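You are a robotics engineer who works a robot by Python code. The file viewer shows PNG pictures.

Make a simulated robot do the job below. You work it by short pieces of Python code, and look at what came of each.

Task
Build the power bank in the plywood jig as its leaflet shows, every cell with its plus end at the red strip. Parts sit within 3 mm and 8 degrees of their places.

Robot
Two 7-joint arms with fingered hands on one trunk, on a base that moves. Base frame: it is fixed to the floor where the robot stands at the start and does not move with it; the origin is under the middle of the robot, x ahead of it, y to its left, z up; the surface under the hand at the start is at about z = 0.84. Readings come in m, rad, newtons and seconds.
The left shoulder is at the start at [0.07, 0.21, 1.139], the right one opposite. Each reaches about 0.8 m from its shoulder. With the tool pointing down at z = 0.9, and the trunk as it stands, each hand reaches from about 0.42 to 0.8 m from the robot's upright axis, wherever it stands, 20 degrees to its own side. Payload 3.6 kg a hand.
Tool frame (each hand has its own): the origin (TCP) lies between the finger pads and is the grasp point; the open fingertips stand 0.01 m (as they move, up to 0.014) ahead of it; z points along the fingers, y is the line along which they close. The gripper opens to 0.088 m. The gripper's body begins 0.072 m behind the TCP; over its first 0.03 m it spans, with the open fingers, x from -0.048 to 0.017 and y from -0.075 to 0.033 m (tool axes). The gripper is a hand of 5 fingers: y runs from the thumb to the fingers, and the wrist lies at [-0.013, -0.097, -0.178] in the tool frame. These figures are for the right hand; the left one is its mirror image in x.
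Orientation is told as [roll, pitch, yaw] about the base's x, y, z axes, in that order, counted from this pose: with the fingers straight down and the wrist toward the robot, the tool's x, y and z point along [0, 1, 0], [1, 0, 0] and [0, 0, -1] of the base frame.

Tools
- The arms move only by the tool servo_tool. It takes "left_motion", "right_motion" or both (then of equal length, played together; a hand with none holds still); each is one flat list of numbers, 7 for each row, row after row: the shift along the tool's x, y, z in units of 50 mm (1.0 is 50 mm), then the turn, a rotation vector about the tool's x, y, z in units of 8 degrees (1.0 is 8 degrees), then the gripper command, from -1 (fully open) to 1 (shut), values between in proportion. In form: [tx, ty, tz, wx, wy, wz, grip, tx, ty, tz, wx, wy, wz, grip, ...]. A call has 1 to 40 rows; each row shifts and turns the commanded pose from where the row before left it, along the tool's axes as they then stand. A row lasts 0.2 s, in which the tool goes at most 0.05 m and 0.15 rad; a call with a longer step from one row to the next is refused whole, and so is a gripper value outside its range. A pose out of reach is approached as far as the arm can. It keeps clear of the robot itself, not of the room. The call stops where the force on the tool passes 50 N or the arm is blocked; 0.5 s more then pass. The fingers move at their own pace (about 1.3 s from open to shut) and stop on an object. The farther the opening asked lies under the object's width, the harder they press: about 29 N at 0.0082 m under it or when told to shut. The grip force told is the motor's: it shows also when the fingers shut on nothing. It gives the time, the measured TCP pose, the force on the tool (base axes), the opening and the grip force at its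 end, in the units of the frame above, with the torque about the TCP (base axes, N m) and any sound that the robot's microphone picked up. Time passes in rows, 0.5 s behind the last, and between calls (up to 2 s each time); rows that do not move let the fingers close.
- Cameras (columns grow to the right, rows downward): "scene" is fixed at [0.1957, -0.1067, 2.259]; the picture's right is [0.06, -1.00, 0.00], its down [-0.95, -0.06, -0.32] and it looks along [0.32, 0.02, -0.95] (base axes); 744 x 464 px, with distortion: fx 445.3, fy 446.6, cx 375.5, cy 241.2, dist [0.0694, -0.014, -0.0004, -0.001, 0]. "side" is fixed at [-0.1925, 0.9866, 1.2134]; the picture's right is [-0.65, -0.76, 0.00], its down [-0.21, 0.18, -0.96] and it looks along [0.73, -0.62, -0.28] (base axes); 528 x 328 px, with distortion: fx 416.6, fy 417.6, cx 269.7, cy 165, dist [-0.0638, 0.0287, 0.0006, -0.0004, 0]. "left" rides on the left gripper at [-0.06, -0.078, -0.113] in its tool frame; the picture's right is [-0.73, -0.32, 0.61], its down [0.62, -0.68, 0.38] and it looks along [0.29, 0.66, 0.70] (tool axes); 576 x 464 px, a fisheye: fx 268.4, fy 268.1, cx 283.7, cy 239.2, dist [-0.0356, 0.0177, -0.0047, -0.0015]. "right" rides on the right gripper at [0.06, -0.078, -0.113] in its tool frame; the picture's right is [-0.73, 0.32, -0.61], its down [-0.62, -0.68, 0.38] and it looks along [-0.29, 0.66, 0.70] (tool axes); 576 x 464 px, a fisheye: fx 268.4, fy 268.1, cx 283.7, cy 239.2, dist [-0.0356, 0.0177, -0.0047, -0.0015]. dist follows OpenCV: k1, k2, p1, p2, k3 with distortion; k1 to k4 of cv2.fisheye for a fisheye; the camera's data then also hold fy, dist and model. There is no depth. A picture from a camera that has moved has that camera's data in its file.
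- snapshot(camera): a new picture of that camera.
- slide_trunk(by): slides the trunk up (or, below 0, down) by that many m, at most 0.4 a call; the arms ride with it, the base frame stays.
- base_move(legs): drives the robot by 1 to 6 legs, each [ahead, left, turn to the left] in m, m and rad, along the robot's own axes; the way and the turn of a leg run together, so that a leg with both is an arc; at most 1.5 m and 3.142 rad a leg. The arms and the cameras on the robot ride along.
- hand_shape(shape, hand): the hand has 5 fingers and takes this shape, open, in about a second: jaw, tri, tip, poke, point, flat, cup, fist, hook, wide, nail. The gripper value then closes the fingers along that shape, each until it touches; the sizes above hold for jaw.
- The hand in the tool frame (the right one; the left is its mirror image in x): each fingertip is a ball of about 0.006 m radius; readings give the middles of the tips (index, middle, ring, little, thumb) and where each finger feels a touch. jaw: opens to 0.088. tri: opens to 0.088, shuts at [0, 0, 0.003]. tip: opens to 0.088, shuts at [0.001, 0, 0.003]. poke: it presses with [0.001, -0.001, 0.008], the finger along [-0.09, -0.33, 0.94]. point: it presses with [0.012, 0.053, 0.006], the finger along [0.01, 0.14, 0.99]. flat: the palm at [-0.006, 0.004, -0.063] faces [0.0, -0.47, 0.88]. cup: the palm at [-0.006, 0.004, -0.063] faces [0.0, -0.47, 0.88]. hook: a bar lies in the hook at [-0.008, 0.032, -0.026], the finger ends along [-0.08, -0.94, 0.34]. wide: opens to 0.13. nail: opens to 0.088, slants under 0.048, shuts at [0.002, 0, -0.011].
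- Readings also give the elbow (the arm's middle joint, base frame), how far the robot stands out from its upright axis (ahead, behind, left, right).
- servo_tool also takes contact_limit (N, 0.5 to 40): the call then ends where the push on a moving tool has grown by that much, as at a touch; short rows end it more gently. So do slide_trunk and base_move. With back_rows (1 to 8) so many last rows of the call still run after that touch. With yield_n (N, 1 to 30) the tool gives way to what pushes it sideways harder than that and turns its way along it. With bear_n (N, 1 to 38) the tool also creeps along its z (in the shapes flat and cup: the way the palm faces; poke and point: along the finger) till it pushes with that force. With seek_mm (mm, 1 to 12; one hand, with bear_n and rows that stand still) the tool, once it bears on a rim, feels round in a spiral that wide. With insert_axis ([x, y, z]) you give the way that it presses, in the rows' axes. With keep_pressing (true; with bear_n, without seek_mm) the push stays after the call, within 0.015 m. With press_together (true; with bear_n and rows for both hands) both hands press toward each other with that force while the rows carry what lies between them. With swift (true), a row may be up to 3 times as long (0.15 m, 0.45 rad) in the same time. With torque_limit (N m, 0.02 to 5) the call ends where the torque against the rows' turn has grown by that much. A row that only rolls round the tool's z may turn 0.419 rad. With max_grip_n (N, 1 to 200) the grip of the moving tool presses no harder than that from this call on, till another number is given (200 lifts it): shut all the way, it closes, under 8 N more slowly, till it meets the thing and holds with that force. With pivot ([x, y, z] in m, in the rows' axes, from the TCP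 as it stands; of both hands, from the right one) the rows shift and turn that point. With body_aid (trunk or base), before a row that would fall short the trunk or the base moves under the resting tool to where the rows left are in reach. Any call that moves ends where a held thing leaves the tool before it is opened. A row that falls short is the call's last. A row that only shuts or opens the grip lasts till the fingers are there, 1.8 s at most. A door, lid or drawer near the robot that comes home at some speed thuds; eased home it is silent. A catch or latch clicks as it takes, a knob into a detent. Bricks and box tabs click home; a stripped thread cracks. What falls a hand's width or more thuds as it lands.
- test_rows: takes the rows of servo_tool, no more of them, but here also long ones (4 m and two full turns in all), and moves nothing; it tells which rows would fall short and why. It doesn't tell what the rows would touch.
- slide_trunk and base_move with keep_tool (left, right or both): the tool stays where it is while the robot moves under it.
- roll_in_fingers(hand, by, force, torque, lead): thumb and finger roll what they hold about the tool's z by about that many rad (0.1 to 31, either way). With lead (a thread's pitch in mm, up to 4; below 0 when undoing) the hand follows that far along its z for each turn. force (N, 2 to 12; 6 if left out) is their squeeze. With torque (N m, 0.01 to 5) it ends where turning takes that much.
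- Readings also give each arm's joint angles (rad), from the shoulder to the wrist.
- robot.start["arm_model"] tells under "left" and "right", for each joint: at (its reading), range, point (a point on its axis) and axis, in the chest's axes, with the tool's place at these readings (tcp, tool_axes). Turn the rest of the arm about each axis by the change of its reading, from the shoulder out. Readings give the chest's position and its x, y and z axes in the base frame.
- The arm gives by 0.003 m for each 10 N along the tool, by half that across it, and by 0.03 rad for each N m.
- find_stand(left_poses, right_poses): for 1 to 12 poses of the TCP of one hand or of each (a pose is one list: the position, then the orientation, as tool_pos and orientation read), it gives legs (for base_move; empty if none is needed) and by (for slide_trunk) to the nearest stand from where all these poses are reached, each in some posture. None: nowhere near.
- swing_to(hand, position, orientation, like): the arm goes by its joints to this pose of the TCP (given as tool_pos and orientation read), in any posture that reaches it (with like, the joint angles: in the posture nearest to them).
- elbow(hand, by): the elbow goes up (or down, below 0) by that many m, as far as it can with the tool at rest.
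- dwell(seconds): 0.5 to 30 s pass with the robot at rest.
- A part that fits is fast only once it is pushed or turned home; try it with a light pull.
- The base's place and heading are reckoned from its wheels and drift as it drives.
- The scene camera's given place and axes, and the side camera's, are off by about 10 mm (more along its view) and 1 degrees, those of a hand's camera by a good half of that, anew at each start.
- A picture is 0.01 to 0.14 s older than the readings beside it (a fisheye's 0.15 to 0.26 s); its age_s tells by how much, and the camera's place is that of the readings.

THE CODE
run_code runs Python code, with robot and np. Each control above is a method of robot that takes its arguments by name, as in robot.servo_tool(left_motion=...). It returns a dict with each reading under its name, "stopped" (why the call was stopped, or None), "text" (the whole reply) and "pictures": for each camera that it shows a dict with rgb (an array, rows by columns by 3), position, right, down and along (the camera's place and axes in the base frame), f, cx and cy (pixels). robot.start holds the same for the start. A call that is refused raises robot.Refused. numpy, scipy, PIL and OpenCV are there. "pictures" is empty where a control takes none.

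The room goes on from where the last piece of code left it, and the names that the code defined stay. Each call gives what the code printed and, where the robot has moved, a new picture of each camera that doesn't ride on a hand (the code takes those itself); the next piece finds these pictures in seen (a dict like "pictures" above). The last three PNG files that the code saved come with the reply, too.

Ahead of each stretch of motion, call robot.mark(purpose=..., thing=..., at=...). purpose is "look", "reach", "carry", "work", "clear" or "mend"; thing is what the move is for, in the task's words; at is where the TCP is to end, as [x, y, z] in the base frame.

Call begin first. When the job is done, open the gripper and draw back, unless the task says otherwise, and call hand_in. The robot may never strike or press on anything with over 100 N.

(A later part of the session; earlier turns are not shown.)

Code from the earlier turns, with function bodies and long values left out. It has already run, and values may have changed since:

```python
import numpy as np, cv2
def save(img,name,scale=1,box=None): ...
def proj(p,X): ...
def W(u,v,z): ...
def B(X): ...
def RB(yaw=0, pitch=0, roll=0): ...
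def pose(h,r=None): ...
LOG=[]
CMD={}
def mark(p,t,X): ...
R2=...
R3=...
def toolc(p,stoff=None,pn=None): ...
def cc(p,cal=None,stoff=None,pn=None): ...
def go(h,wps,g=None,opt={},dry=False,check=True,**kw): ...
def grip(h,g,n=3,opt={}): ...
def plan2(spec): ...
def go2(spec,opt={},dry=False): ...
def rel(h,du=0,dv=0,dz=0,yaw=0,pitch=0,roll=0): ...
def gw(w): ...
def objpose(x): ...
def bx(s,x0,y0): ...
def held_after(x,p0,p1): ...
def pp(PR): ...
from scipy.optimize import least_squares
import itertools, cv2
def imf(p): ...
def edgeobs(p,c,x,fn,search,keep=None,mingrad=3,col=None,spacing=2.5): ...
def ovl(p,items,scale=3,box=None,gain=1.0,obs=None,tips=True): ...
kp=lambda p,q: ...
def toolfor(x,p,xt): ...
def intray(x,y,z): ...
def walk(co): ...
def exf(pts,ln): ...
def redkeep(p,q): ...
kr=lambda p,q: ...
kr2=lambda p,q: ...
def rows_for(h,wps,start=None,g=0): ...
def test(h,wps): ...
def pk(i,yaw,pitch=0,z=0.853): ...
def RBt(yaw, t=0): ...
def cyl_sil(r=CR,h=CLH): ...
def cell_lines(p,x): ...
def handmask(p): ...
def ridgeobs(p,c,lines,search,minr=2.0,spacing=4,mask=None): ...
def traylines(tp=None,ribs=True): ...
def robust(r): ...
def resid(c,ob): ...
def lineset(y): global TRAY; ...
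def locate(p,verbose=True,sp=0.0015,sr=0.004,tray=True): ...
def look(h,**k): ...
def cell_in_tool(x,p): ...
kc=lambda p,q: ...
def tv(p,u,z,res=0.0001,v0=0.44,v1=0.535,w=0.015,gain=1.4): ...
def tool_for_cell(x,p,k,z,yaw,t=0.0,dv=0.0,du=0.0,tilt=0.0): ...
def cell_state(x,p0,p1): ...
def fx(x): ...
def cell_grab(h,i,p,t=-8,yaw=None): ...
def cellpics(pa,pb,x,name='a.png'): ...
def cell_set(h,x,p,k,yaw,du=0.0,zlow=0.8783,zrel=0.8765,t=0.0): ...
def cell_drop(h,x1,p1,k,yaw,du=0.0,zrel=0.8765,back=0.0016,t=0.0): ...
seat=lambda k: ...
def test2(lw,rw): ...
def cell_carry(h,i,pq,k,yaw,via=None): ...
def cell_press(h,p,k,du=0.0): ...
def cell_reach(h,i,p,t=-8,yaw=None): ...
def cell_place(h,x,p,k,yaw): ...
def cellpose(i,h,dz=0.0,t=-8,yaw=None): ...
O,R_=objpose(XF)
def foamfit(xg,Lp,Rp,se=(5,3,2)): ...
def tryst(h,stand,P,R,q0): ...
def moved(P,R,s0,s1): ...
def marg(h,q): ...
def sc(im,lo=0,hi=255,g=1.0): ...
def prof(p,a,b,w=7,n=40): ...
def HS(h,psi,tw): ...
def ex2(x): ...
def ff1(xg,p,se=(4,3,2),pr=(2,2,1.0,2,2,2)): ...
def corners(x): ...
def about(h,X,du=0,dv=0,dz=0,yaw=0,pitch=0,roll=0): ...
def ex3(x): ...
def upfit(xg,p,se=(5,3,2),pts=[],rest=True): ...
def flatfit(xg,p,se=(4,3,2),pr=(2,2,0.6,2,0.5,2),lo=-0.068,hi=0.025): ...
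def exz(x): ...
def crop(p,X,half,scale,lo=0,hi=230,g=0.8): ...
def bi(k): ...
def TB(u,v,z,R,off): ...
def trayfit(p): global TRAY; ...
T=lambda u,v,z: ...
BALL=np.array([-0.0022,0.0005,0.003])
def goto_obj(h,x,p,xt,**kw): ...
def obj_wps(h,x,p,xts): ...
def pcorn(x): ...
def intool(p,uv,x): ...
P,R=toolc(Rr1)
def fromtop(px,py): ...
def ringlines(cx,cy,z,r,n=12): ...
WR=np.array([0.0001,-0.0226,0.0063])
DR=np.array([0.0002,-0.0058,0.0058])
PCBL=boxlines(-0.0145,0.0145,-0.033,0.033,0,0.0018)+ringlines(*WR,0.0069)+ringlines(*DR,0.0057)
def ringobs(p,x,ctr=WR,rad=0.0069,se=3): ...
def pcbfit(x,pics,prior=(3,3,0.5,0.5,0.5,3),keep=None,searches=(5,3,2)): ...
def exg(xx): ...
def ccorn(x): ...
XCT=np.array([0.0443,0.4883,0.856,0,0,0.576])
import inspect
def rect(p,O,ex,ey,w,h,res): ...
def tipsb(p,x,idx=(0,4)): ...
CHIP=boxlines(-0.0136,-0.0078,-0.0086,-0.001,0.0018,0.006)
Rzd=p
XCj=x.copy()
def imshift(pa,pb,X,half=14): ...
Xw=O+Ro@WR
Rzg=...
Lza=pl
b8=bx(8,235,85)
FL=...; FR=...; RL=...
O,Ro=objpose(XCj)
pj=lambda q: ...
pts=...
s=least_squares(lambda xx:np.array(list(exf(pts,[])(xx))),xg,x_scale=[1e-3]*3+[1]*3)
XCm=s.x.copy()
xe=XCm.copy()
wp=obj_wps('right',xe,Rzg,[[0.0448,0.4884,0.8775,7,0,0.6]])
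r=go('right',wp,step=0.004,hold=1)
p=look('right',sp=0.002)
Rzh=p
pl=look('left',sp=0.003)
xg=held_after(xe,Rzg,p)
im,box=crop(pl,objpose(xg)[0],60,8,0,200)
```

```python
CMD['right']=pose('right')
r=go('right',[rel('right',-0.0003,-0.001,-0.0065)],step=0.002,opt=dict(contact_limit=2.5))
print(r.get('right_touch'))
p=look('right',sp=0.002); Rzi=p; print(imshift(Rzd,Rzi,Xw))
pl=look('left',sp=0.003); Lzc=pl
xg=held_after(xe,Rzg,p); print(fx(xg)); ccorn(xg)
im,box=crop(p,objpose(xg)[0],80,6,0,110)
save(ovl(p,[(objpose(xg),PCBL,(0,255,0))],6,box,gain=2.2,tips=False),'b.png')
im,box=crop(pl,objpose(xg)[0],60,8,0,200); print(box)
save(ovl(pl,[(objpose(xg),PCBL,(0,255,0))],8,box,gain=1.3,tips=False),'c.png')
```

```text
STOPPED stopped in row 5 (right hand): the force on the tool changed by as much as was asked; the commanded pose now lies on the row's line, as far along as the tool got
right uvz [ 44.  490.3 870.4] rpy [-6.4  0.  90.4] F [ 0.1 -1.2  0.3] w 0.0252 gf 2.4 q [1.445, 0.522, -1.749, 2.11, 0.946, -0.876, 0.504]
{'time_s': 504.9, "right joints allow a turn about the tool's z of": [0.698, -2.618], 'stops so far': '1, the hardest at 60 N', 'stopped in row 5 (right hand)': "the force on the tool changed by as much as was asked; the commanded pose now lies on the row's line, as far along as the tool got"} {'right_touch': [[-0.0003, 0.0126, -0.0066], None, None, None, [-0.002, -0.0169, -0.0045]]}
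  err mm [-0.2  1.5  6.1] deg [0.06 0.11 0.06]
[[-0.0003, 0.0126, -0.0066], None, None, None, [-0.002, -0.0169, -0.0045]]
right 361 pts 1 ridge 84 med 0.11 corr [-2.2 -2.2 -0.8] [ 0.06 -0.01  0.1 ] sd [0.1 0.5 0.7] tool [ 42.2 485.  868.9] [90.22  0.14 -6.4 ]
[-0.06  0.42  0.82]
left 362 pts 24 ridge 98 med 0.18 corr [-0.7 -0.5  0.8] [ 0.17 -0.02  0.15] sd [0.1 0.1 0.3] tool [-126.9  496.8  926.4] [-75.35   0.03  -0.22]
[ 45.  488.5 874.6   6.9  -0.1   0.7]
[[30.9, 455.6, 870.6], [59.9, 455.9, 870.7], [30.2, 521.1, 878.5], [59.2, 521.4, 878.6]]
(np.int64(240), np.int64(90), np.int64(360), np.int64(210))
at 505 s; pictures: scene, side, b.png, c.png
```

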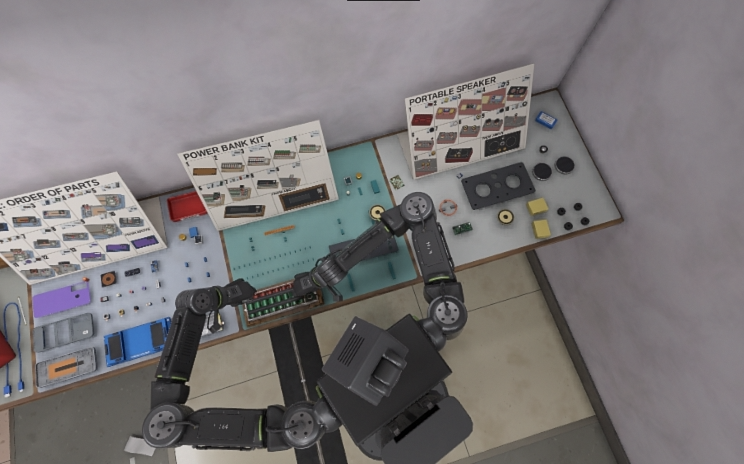

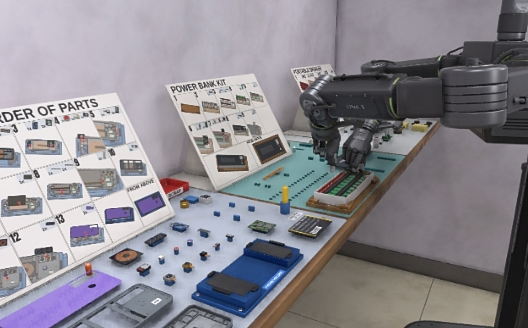

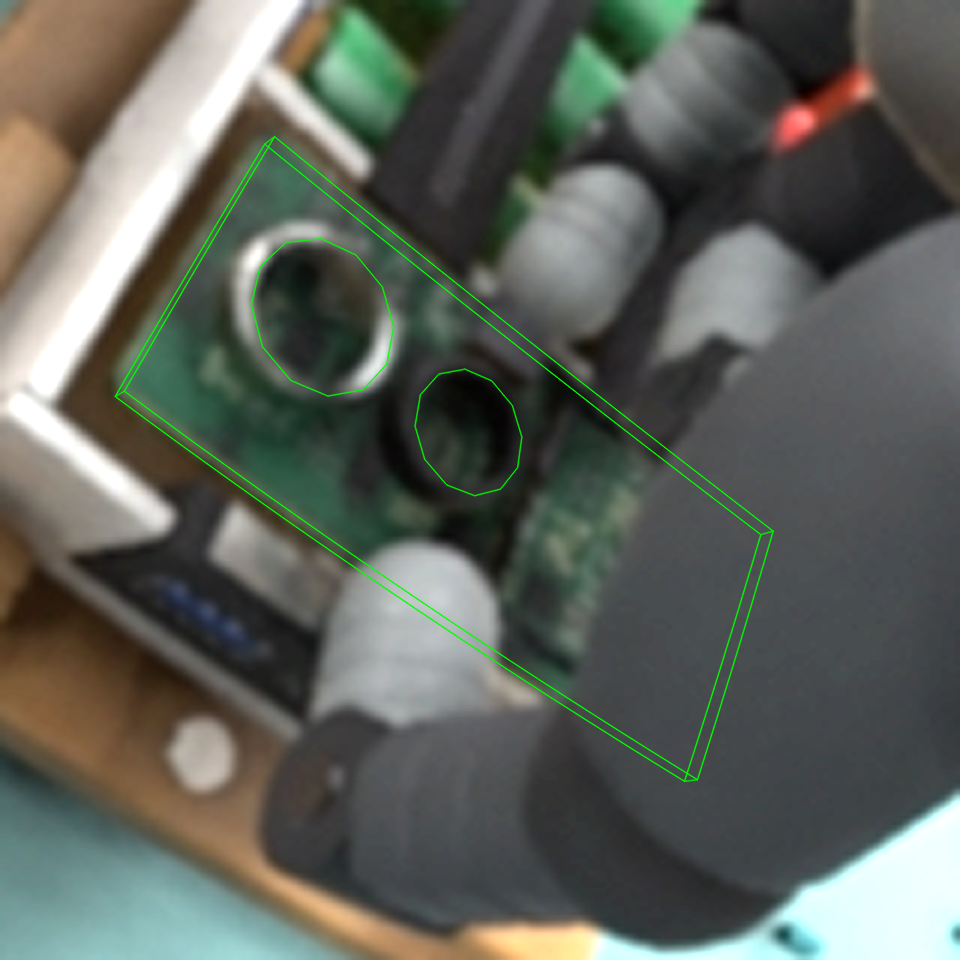

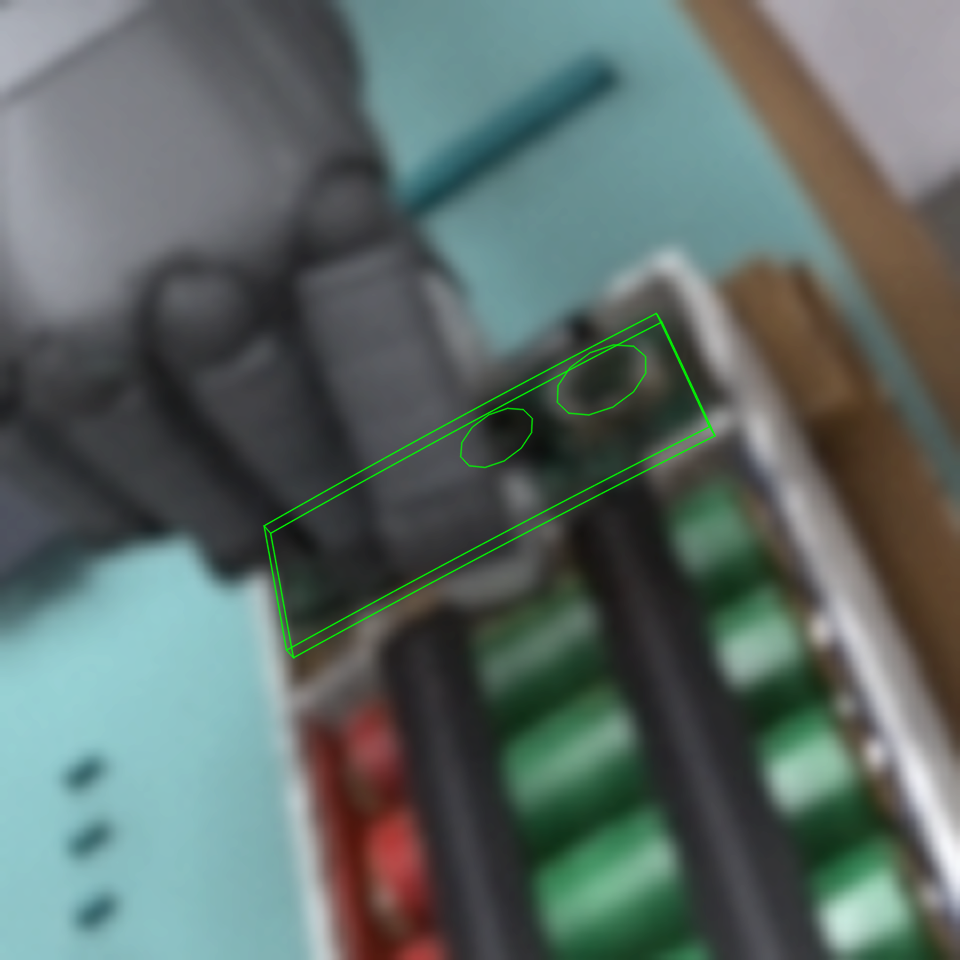

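```python
CMD['right']=pose('right')
mark('clear','circuit board',CMD['right'][0])
r=grip('right',gw(0.035),2)
p=look('right',sp=0.002); Rzj=p
x=pcbfit(XCT+np.array([0,0,0.001,0,0,0]),[p],prior=(2,2,2,4,4,3),searches=(4,3,2)); XCn=x.copy(); ccorn(x)
im,box=crop(p,objpose(XCT)[0],80,6,0,110); save(im,'a.png')
save(ovl(p,[(objpose(XCT),PCBL,(0,255,0))],6,box,gain=2.2,tips=False),'b.png')
```

```text
right uvz [ 44.  490.4 870.5] rpy [-6.5  0.  90.4] F [-0.7  0.6  0.3] w 0.0344 gf 0.1 q [1.445, 0.522, -1.749, 2.11, 0.946, -0.876, 0.504]
{'time_s': 506.6, "right joints allow a turn about the tool's z of": [0.698, -2.618], 'stops so far': '1, the hardest at 60 N'} {'left_mean force': [-0.18, -0.12, 0.1], 'right_mean force': [0.17, 0.0, 0.11]}
  tips [[0.001, 0.0228, -0.011], [-0.0073, -0.0036, -0.0396], [-0.0207, -0.005, -0.0469], [-0.0301, -0.0058, -0.0534], [0.0017, -0.0244, -0.0113]]
right 363 pts 1 ridge 83 med 0.12 corr [-2.  -2.2 -0.6] [ 0.02 -0.01  0.08] sd [0.1 0.5 0.7] tool [ 42.2 485.2 869.2] [90.21  0.19 -6.4 ]
fit [ 45.18 487.52 856.56  -0.99  -5.22   1.09] sd [0.41 0.38 0.68 0.46 0.57 0.45] n [84] med 0.32
ring obs [24]
[[31.3, 454.3, 855.8], [60.2, 454.8, 858.5], [30.2, 520.2, 854.7], [59.0, 520.8, 857.3]]
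at 507 s; pictures: scene, side, a.png, b.png
```

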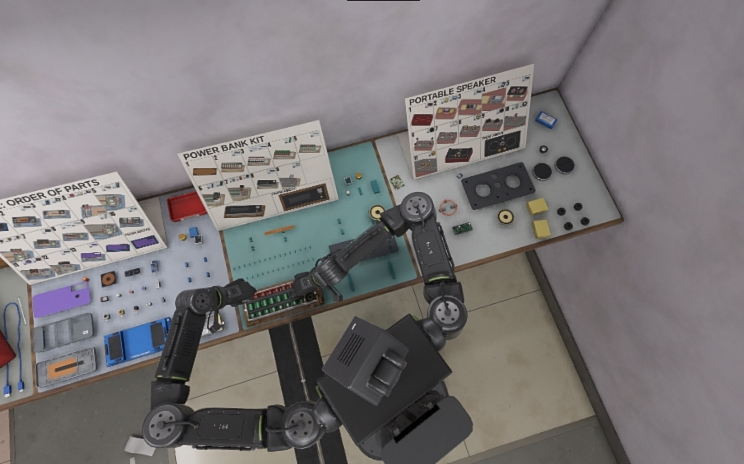

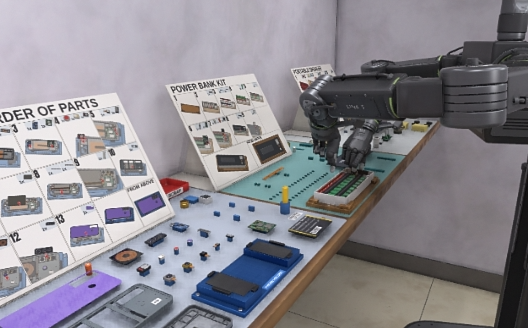

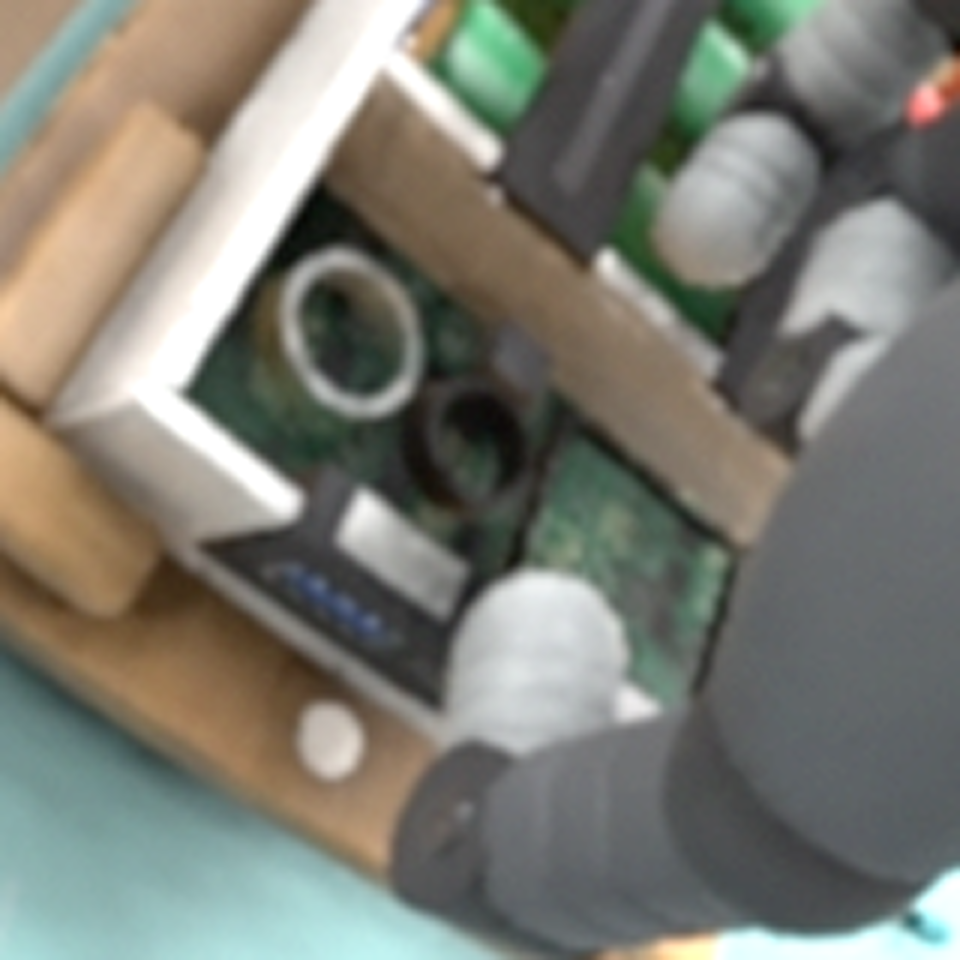

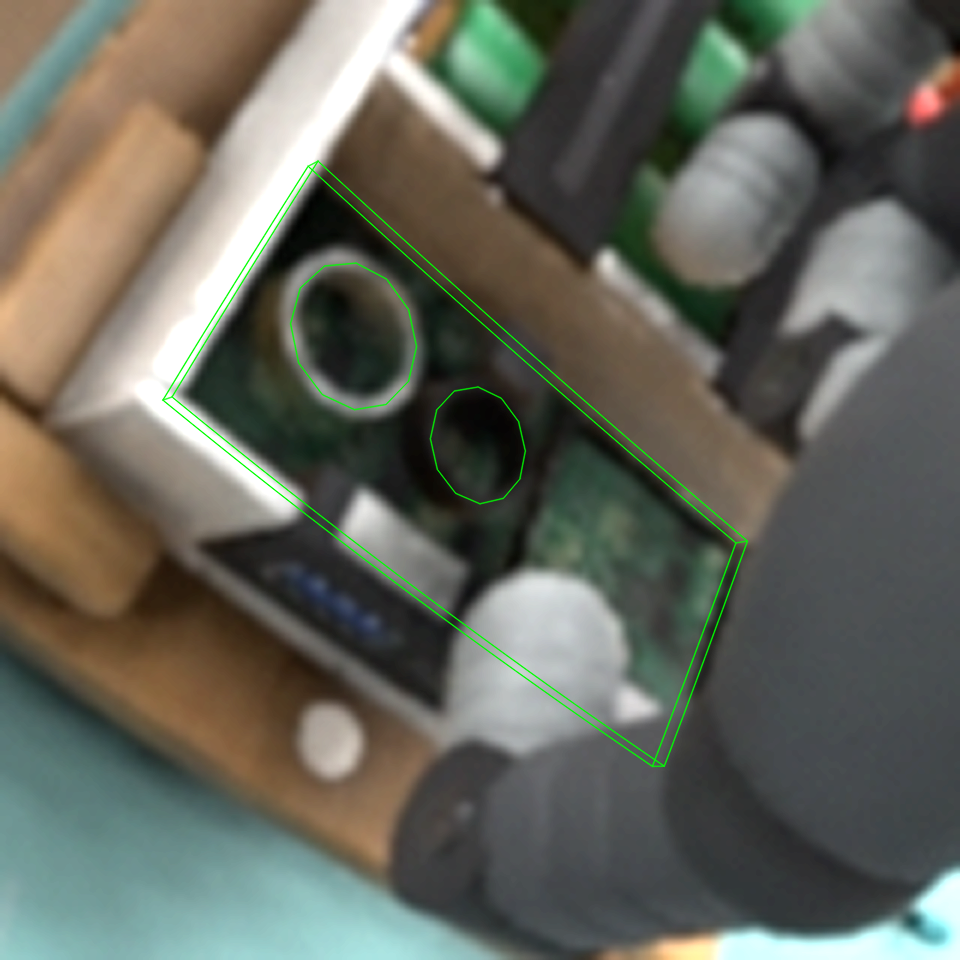

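```python
print(BALL)
r=go('right',[rel('right',0,0,0.016)],step=0.008)
p=look('right',sp=0.002); Rzk=p
x=pcbfit(XCT+np.array([0,0,0.001,0,0,0]),[p],prior=(2,2,2,4,4,3),searches=(4,3,2)); ccorn(x)
im,box=crop(p,objpose(XCT)[0],80,6,0,110); save(im,'a.png')
```

```text
[-0.0022  0.0005  0.003 ]
right uvz [ 43.4 489.5 884.7] rpy [-6.4  0.  90.4] F [0.2 0.3 0.2] w 0.0344 gf 0.0 q [1.473, 0.527, -1.73, 2.128, 0.988, -0.895, 0.499]
{'time_s': 507.5, "right joints allow a turn about the tool's z of": [2.269, -2.443], 'stops so far': '1, the hardest at 60 N'} {}
  err mm [-0.5 -0.9 -1.7] deg [0. 0. 0.]
no matches
right 364 pts 0 ridge 81 med 0.11 corr [-0.  -2.  -1.3] [-0.07 -0.03 -0.04] sd [0.1 0.5 0.7] tool [ 43.  485.  883.1] [90.21  0.18 -6.39]
fit [ 44.69 488.98 855.42   3.18  -4.2   -1.83] sd [0.38 0.32 0.67 0.52 0.66 0.39] n [84] med 0.41
ring obs [24]
[[29.3, 456.5, 852.5], [58.2, 455.6, 854.7], [31.2, 522.4, 856.2], [60.1, 521.5, 858.3]]
at 508 s; pictures: scene, side, a.png
```

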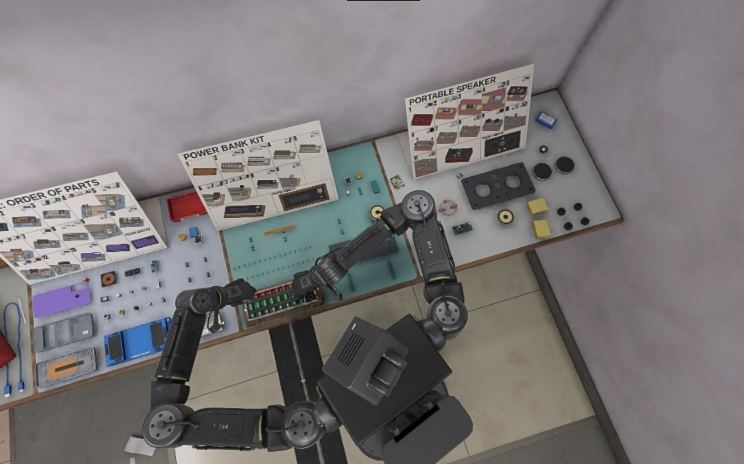

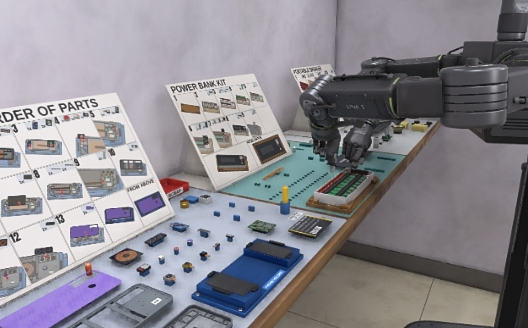

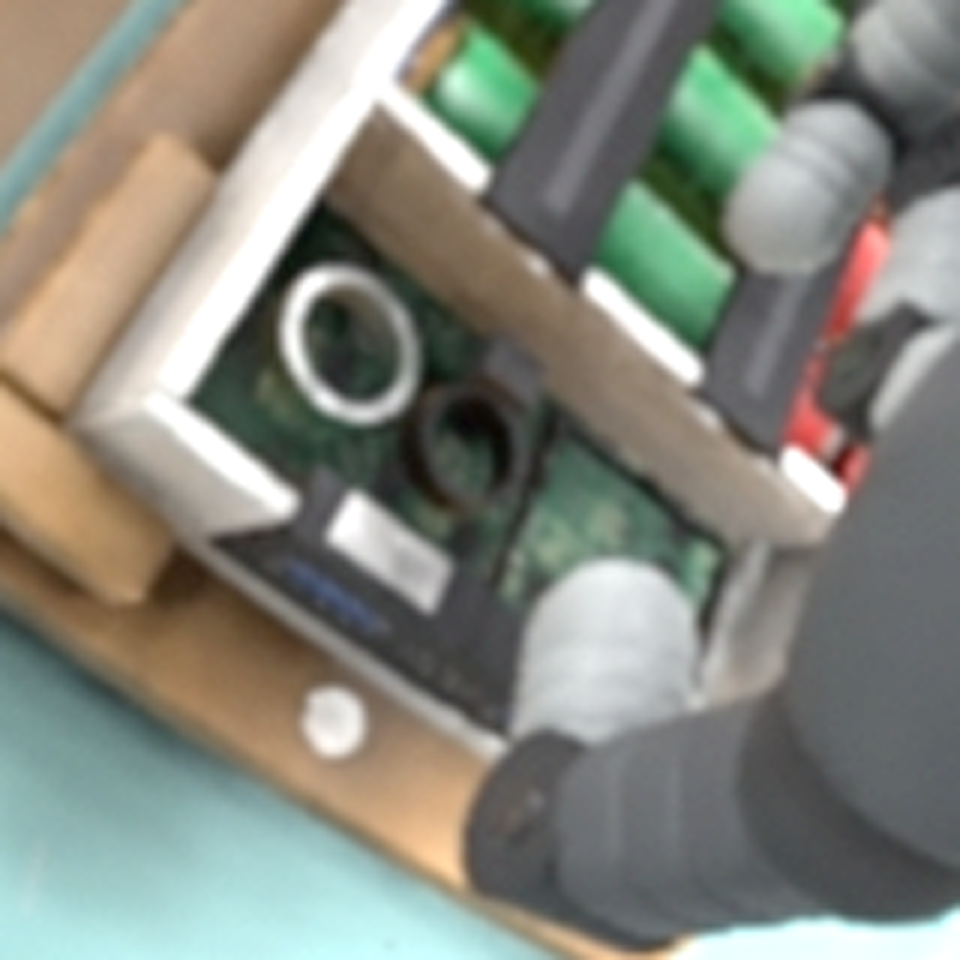

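```python
for nm in ('R2','R3','Rg','Ri'):
    q=globals()[nm]; print(nm,q['id'],q['cam'],q['stand'],pp(toolc(q)))
Xl=W(0.2585,0.786,0.852)
cands=[]
for q in LOG:
    if q['cam'] in ('left','right'):
        c=cc(q); d=Xl-c['position']; uv=np.ravel(proj(c,Xl))
        if d@c['along']>0.3*np.linalg.norm(d) and 20<uv[0]<556 and 20<uv[1]<444: cands.append((round(float(np.linalg.norm(d)),3),q['id'],q['cam'],np.round(uv).tolist(),np.round(B(-d)*1000).tolist()))
cands.sort(); 
for c_ in cands[:12]: print(c_)
byid={q['id']:q for q in LOG}
ims=[crop(byid[c_[1]],W(0.264,0.803,0.850),55,4,0,230)[0] for c_ in cands[:6]]
ims=[cv2.resize(i,(440,440)) for i in ims]
save(np.vstack([np.hstack(ims[:3]),np.hstack(ims[3:6])]),'a.png')
save(R2['rgb'],'b.png',2); save(R3['rgb'],'c.png',2)
```

```text
R2 4 right 1 (array([-22.2, 759.8, 948.4]), array([-2.94,  0.31, -0.29]))
R3 5 right 1 (array([147.9, 759.1, 950.6]), array([-2.88,  0.18,  0.15]))
Rg 216 right 4 (array([326.2, 645.1, 922.5]), array([ 0.01, -0.11,  0.23]))
Ri 266 right 4 (array([327. , 758.4, 906.3]), array([81.98, -0.1 ,  0.36]))
(0.188, 17, 'right', [49.0, 304.0], [45.0, 1.0, 182.0])
(0.2, 318, 'right', [310.0, 233.0], [127.0, -91.0, 125.0])
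(0.2, 319, 'right', [310.0, 232.0], [127.0, -91.0, 125.0])
(0.213, 317, 'right', [296.0, 243.0], [128.0, -92.0, 144.0])
(0.221, 13, 'right', [112.0, 277.0], [8.0, -57.0, 214.0])
(0.237, 316, 'right', [276.0, 253.0], [132.0, -93.0, 174.0])
(0.238, 266, 'right', [277.0, 253.0], [133.0, -92.0, 174.0])
(0.256, 80, 'right', [366.0, 245.0], [-158.0, -157.0, 125.0])
(0.257, 79, 'right', [364.0, 248.0], [-160.0, -156.0, 128.0])
(0.286, 216, 'right', [231.0, 161.0], [12.0, -214.0, 190.0])
(0.293, 5, 'right', [302.0, 345.0], [-170.0, -97.0, 218.0])
(0.339, 59, 'left', [443.0, 28.0], [-227.0, -206.0, 145.0])
at 508 s; pictures: a.png, b.png, c.png
```

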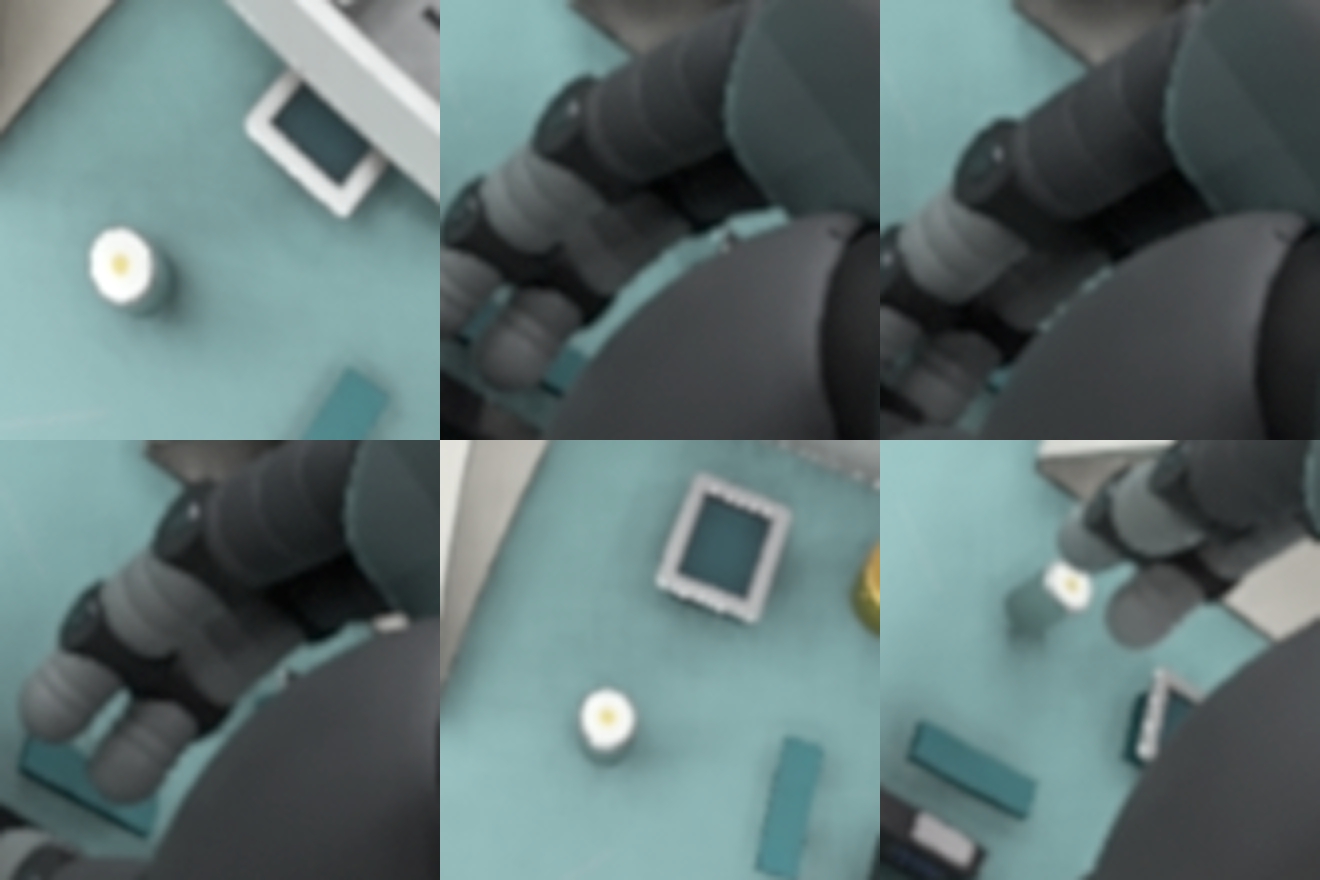

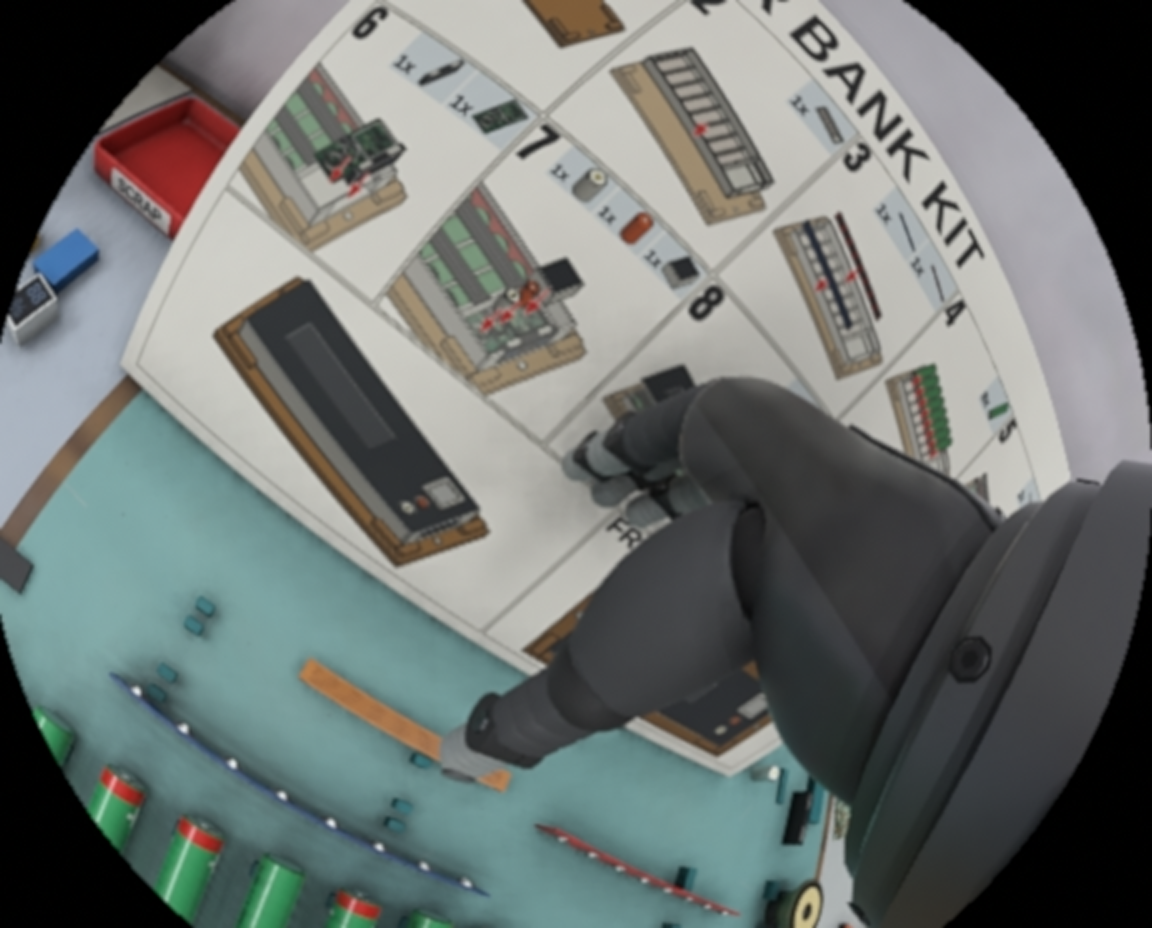

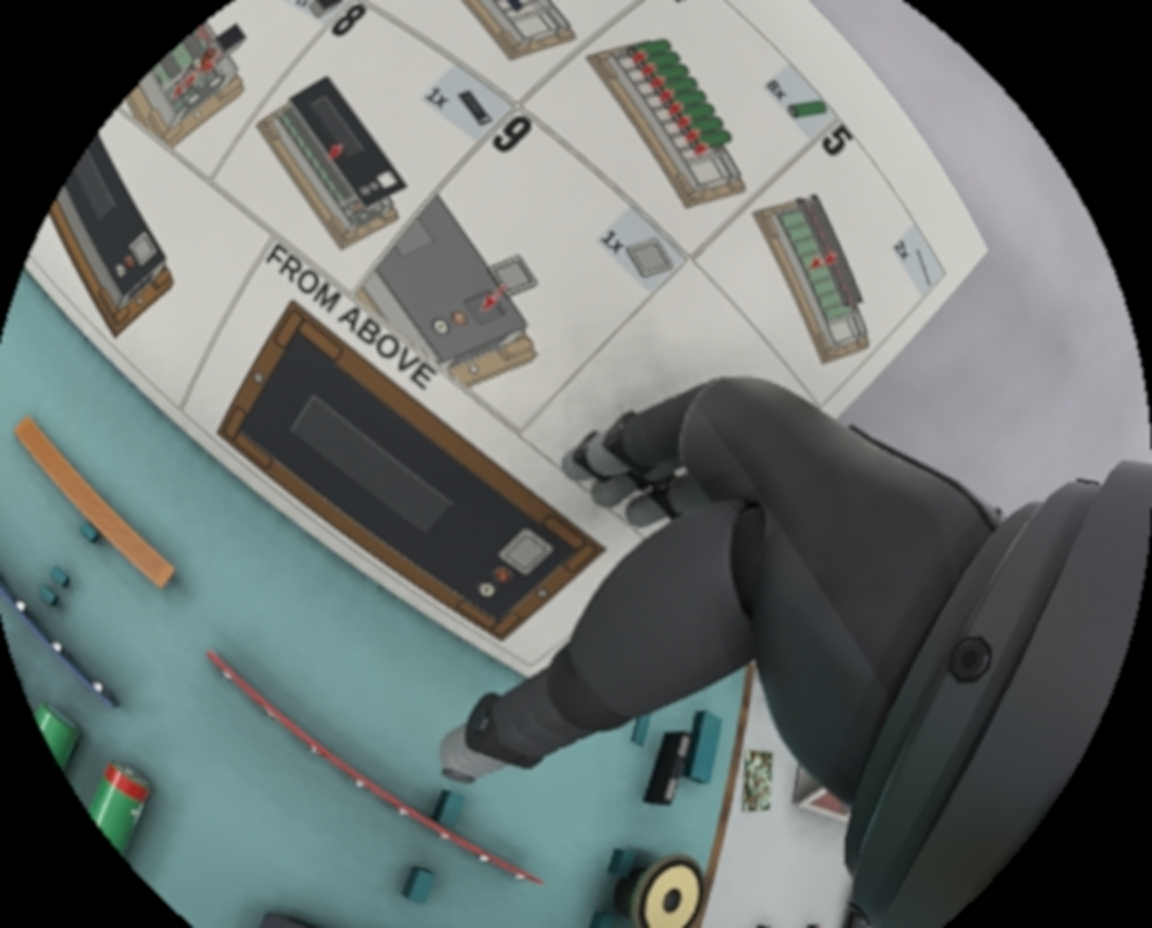

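```python
offL=W(0.0005,0.002,-0.0005)
RLp=RB(-80,0,0)
offR=W(0.002,0.004,0)
hvL=TB(0.0445,0.4825,0.888,RLp,offL)
hvR=(W(0.260,0.762,0.905)+offR,RB(0,0,0))
mark('reach','circuit board',hvL[0])
CMD['left']=pose('left')
r=go2({'right':dict(wps=[(W(0.130,0.580,0.925)+offR,RB(60,0,0)),hvR],step=0.04,blend=0.05),
       'left':dict(wps=[TB(0.0,0.487,0.915,RLp,offL),hvL],step=0.016,blend=0.03,hold=1)})
pl=look('left',sp=0.002); Lzd=pl
x=pcbfit(XCT,[pl],prior=(2,2,2,4,4,3),searches=(4,3,2)); ccorn(x)
im,box=crop(pl,objpose(XCT)[0],80,6,0,160); save(im,'a.png')
save(ovl(pl,[(objpose(XCT),PCBL,(0,255,0))],6,box,gain=1.8),'b.png')
P,R_=toolc(pl); print(B(P+R_@BALL)*1000)
```

```text
Traceback (most recent call last):
  File "code340", line 8, in <module>
    r=go2({'right':dict(wps=[(W(0.130,0.580,0.925)+offR,RB(60,0,0)),hvR],step=0.04,blend=0.05),
  File "code28", line 17, in go2
    r=robot.test_rows(**args);t=r['text'].split('\n')[0]
Refused: give rows for one hand, or as many for the one as for the other
at 508 s; pictures: none, as the robot has not moved
```

```python
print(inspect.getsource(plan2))
r=go2({'right':dict(wps=[(W(0.130,0.580,0.925)+offR,RB(60,0,0)),hvR],step=0.04,blend=0.05,hold=1),
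       'left':dict(wps=[TB(0.0,0.487,0.915,RLp,offL),hvL],step=0.016,blend=0.03,hold=1)})
pl=look('left',sp=0.002); Lzd=pl
x=pcbfit(XCT,[pl],prior=(2,2,2,4,4,3),searches=(4,3,2)); ccorn(x)
im,box=crop(pl,objpose(XCT)[0],80,6,0,160); save(im,'a.png')
save(ovl(pl,[(objpose(XCT),PCBL,(0,255,0))],6,box,gain=1.8),'b.png')
P,R_=toolc(pl); print(B(P+R_@BALL)*1000)
```

```text
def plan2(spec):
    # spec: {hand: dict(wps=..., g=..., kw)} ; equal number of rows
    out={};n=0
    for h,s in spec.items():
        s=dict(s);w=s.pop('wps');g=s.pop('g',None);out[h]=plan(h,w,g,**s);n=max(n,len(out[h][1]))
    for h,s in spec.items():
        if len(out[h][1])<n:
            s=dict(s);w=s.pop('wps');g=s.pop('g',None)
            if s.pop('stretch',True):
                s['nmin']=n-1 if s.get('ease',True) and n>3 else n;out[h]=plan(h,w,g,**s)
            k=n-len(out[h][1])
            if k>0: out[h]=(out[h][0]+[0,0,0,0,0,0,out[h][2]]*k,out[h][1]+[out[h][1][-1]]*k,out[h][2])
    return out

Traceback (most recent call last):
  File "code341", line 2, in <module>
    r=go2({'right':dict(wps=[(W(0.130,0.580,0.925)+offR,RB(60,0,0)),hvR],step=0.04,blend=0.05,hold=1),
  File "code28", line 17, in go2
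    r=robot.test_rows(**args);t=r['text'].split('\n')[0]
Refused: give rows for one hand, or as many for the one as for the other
at 508 s; pictures: none, as the robot has not moved
```

```python
_plan2=plan2
def plan2(spec):
    spec={h:dict(s) for h,s in spec.items()}
    hold=max(s.pop('hold',0) for s in spec.values())
    out=_plan2(spec); n=max(len(o[1]) for o in out.values())+hold
    for h in out:
        k=n-len(out[h][1])
        out[h]=(list(out[h][0])+[0,0,0,0,0,0,float(out[h][2])]*k,out[h][1]+[out[h][1][-1]]*k,out[h][2])
    return out
r=go2({'right':dict(wps=[(W(0.130,0.580,0.925)+offR,RB(60,0,0)),hvR],step=0.04,blend=0.05,hold=1),
       'left':dict(wps=[TB(0.0,0.487,0.915,RLp,offL),hvL],step=0.016,blend=0.03,hold=1)})
pl=look('left',sp=0.002); Lzd=pl
x=pcbfit(XCT,[pl],prior=(2,2,2,4,4,3),searches=(4,3,2)); ccorn(x)
im,box=crop(pl,objpose(XCT)[0],80,6,0,160); save(im,'a.png')
save(ovl(pl,[(objpose(XCT),PCBL,(0,255,0))],6,box,gain=1.8),'b.png')
P,R_=toolc(pl); print(B(P+R_@BALL)*1000)
```

```text
right uvz [263.6 765.  903.4] rpy [0.2 0.  0.1] F [ 0.5 -0.1 -0.1] w 0.0344 gf 0.2 q [1.466, 0.913, -1.6, 1.752, 0.862, -1.251, 1.309]
left uvz [ 46.  486.4 890.8] rpy [ -0.1   0.  -79.8] F [ 1.  -0.6 -0.1] w 0.0 gf 0.0 q [1.552, 0.752, -1.766, 2.019, 1.822, -0.826, -0.613]
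{'time_s': 511.7, "left joints allow a turn about the tool's z of": [2.443, -3.491], "right joints allow a turn about the tool's z of": [1.222, -1.92], 'stops so far': '1, the hardest at 60 N'} {}
   right err mm [ 1.6 -1.  -1.6] deg [-0.    0.17  0.05]
   left err mm [ 1.9 -0.2  0.3] deg [-0.06 -0.01  0.18]
left 365 pts 9 ridge 90 med 0.06 corr [-0.7 -0.5  0.3] [0.02 0.01 0.32] sd [0.2 0.3 0.4] tool [ 43.9 483.5 892.5] [-79.74   0.18  -0.01]
fit [ 46.91 489.36 856.62   5.65  -8.43   0.36] sd [0.39 0.4  0.74 0.81 1.08 0.42] n [68] med 0.41
ring obs [24]
[[33.3, 456.4, 851.3], [61.9, 456.6, 855.5], [31.9, 522.1, 857.7], [60.6, 522.3, 862.0]]
[ 44.81296254 481.39734417 889.4959195 ]
at 512 s; pictures: scene, side, a.png, b.png
```

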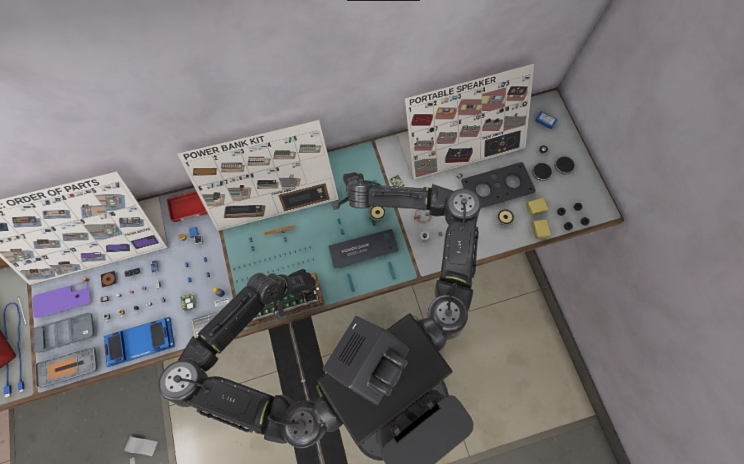

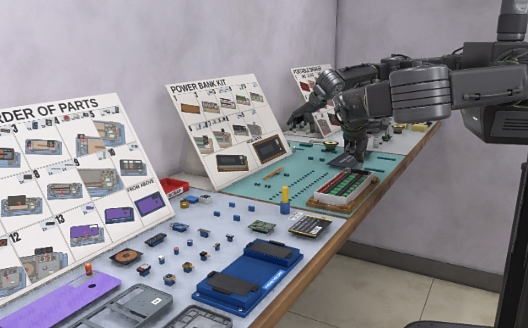

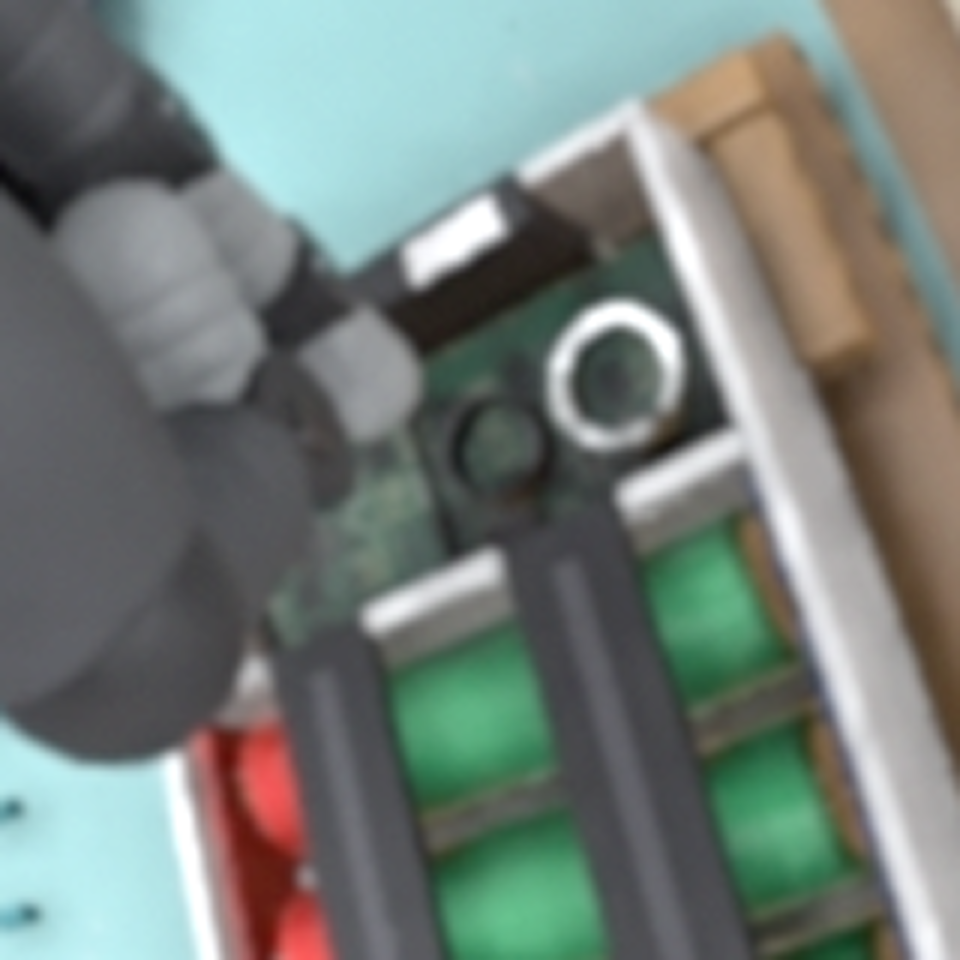

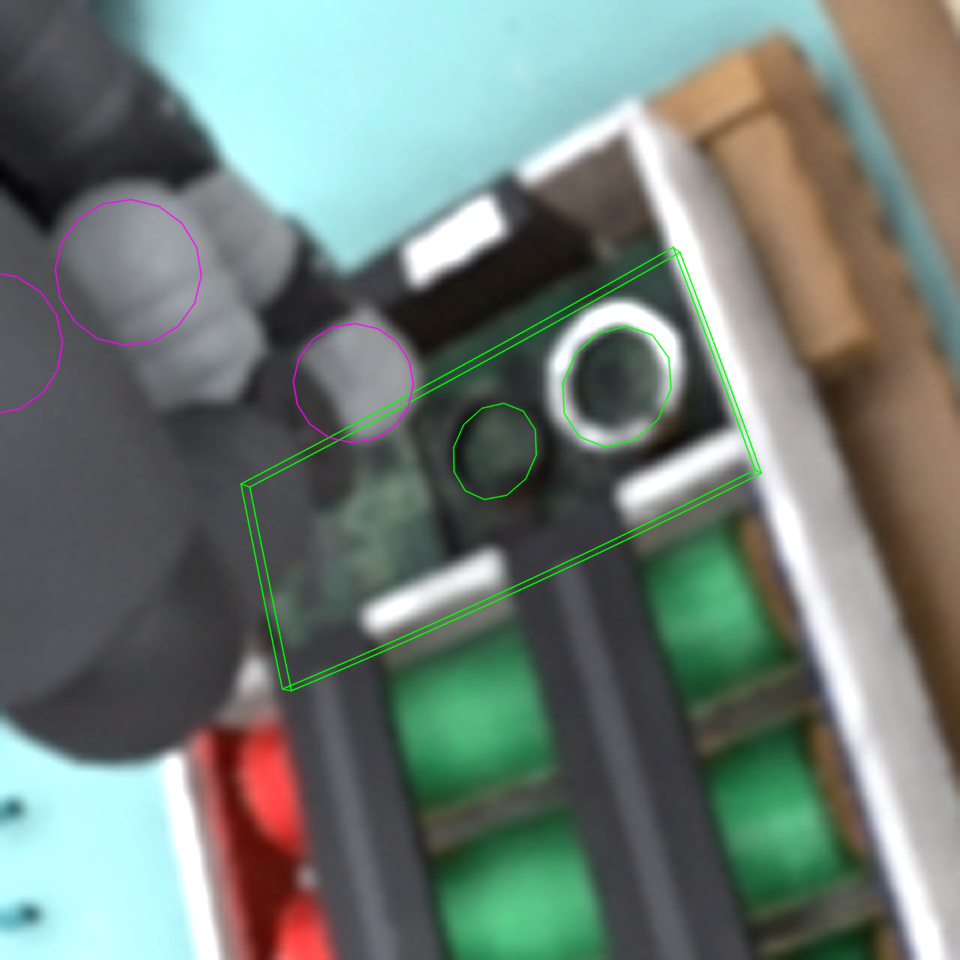

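```python
CMD['left']=pose('left')
w1=rel('left',-0.0014,0.0011,-0.019); w2=rel('left',-0.0016,0.0011,-0.029)
mark('work','circuit board',w2[0])
r=go('left',[w1],step=0.008)
r=go('left',[w2],step=0.002,opt=dict(contact_limit=8))
pl=look('left',sp=0.002); Lze=pl
im,box=crop(pl,objpose(XCT)[0],80,6,0,160); save(im,'a.png')
save(ovl(pl,[(objpose(XCT),PCBL,(0,255,0))],6,box,gain=1.8),'b.png')
P,R_=toolc(pl); print(B(P+R_@BALL)*1000)
```

```text
left uvz [ 44.  486.1 870.9] rpy [ -0.1   0.  -79.8] F [-1.1  1.1  0.4] w 0.0 gf 0.0 q [1.51, 0.744, -1.78, 1.995, 1.794, -0.801, -0.637]
{'time_s': 513.0, "left joints allow a turn about the tool's z of": [2.443, -3.491], 'stops so far': '1, the hardest at 60 N'} {}
  err mm [-0.6 -1.4 -0.9] deg [0. 0. 0.]
STOPPED stopped in row 7 (left hand): the force on the tool changed by as much as was asked; the commanded pose now lies on the row's line, as far along as the tool got
left uvz [ 44.8 486.2 866.9] rpy [ -0.1   0.  -79.8] F [-0.4  0.6  3.4] w 0.0 gf 0.1 q [1.497, 0.74, -1.782, 1.99, 1.785, -0.798, -0.637]
{'time_s': 514.9, "left joints allow a turn about the tool's z of": [2.443, -3.491], 'stops so far': '1, the hardest at 60 N', 'stopped in row 7 (left hand)': "the force on the tool changed by as much as was asked; the commanded pose now lies on the row's line, as far along as the tool got"} {'left_touch': [[-0.002, 0.0034, 0.005], None, None, None, None]}
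  err mm [ 0.4 -1.3  5.1] deg [0. 0. 0.]
left 366 pts 8 ridge 92 med 0.08 corr [-1.7  0.6  0.4] [-0.06 -0.    0.29] sd [0.3 0.3 0.3] tool [ 43.5 485.  867.9] [-79.73   0.1   -0.03]
[ 44.34613116 482.96468334 864.89956985]
at 515 s; pictures: scene, side, a.png, b.png
```

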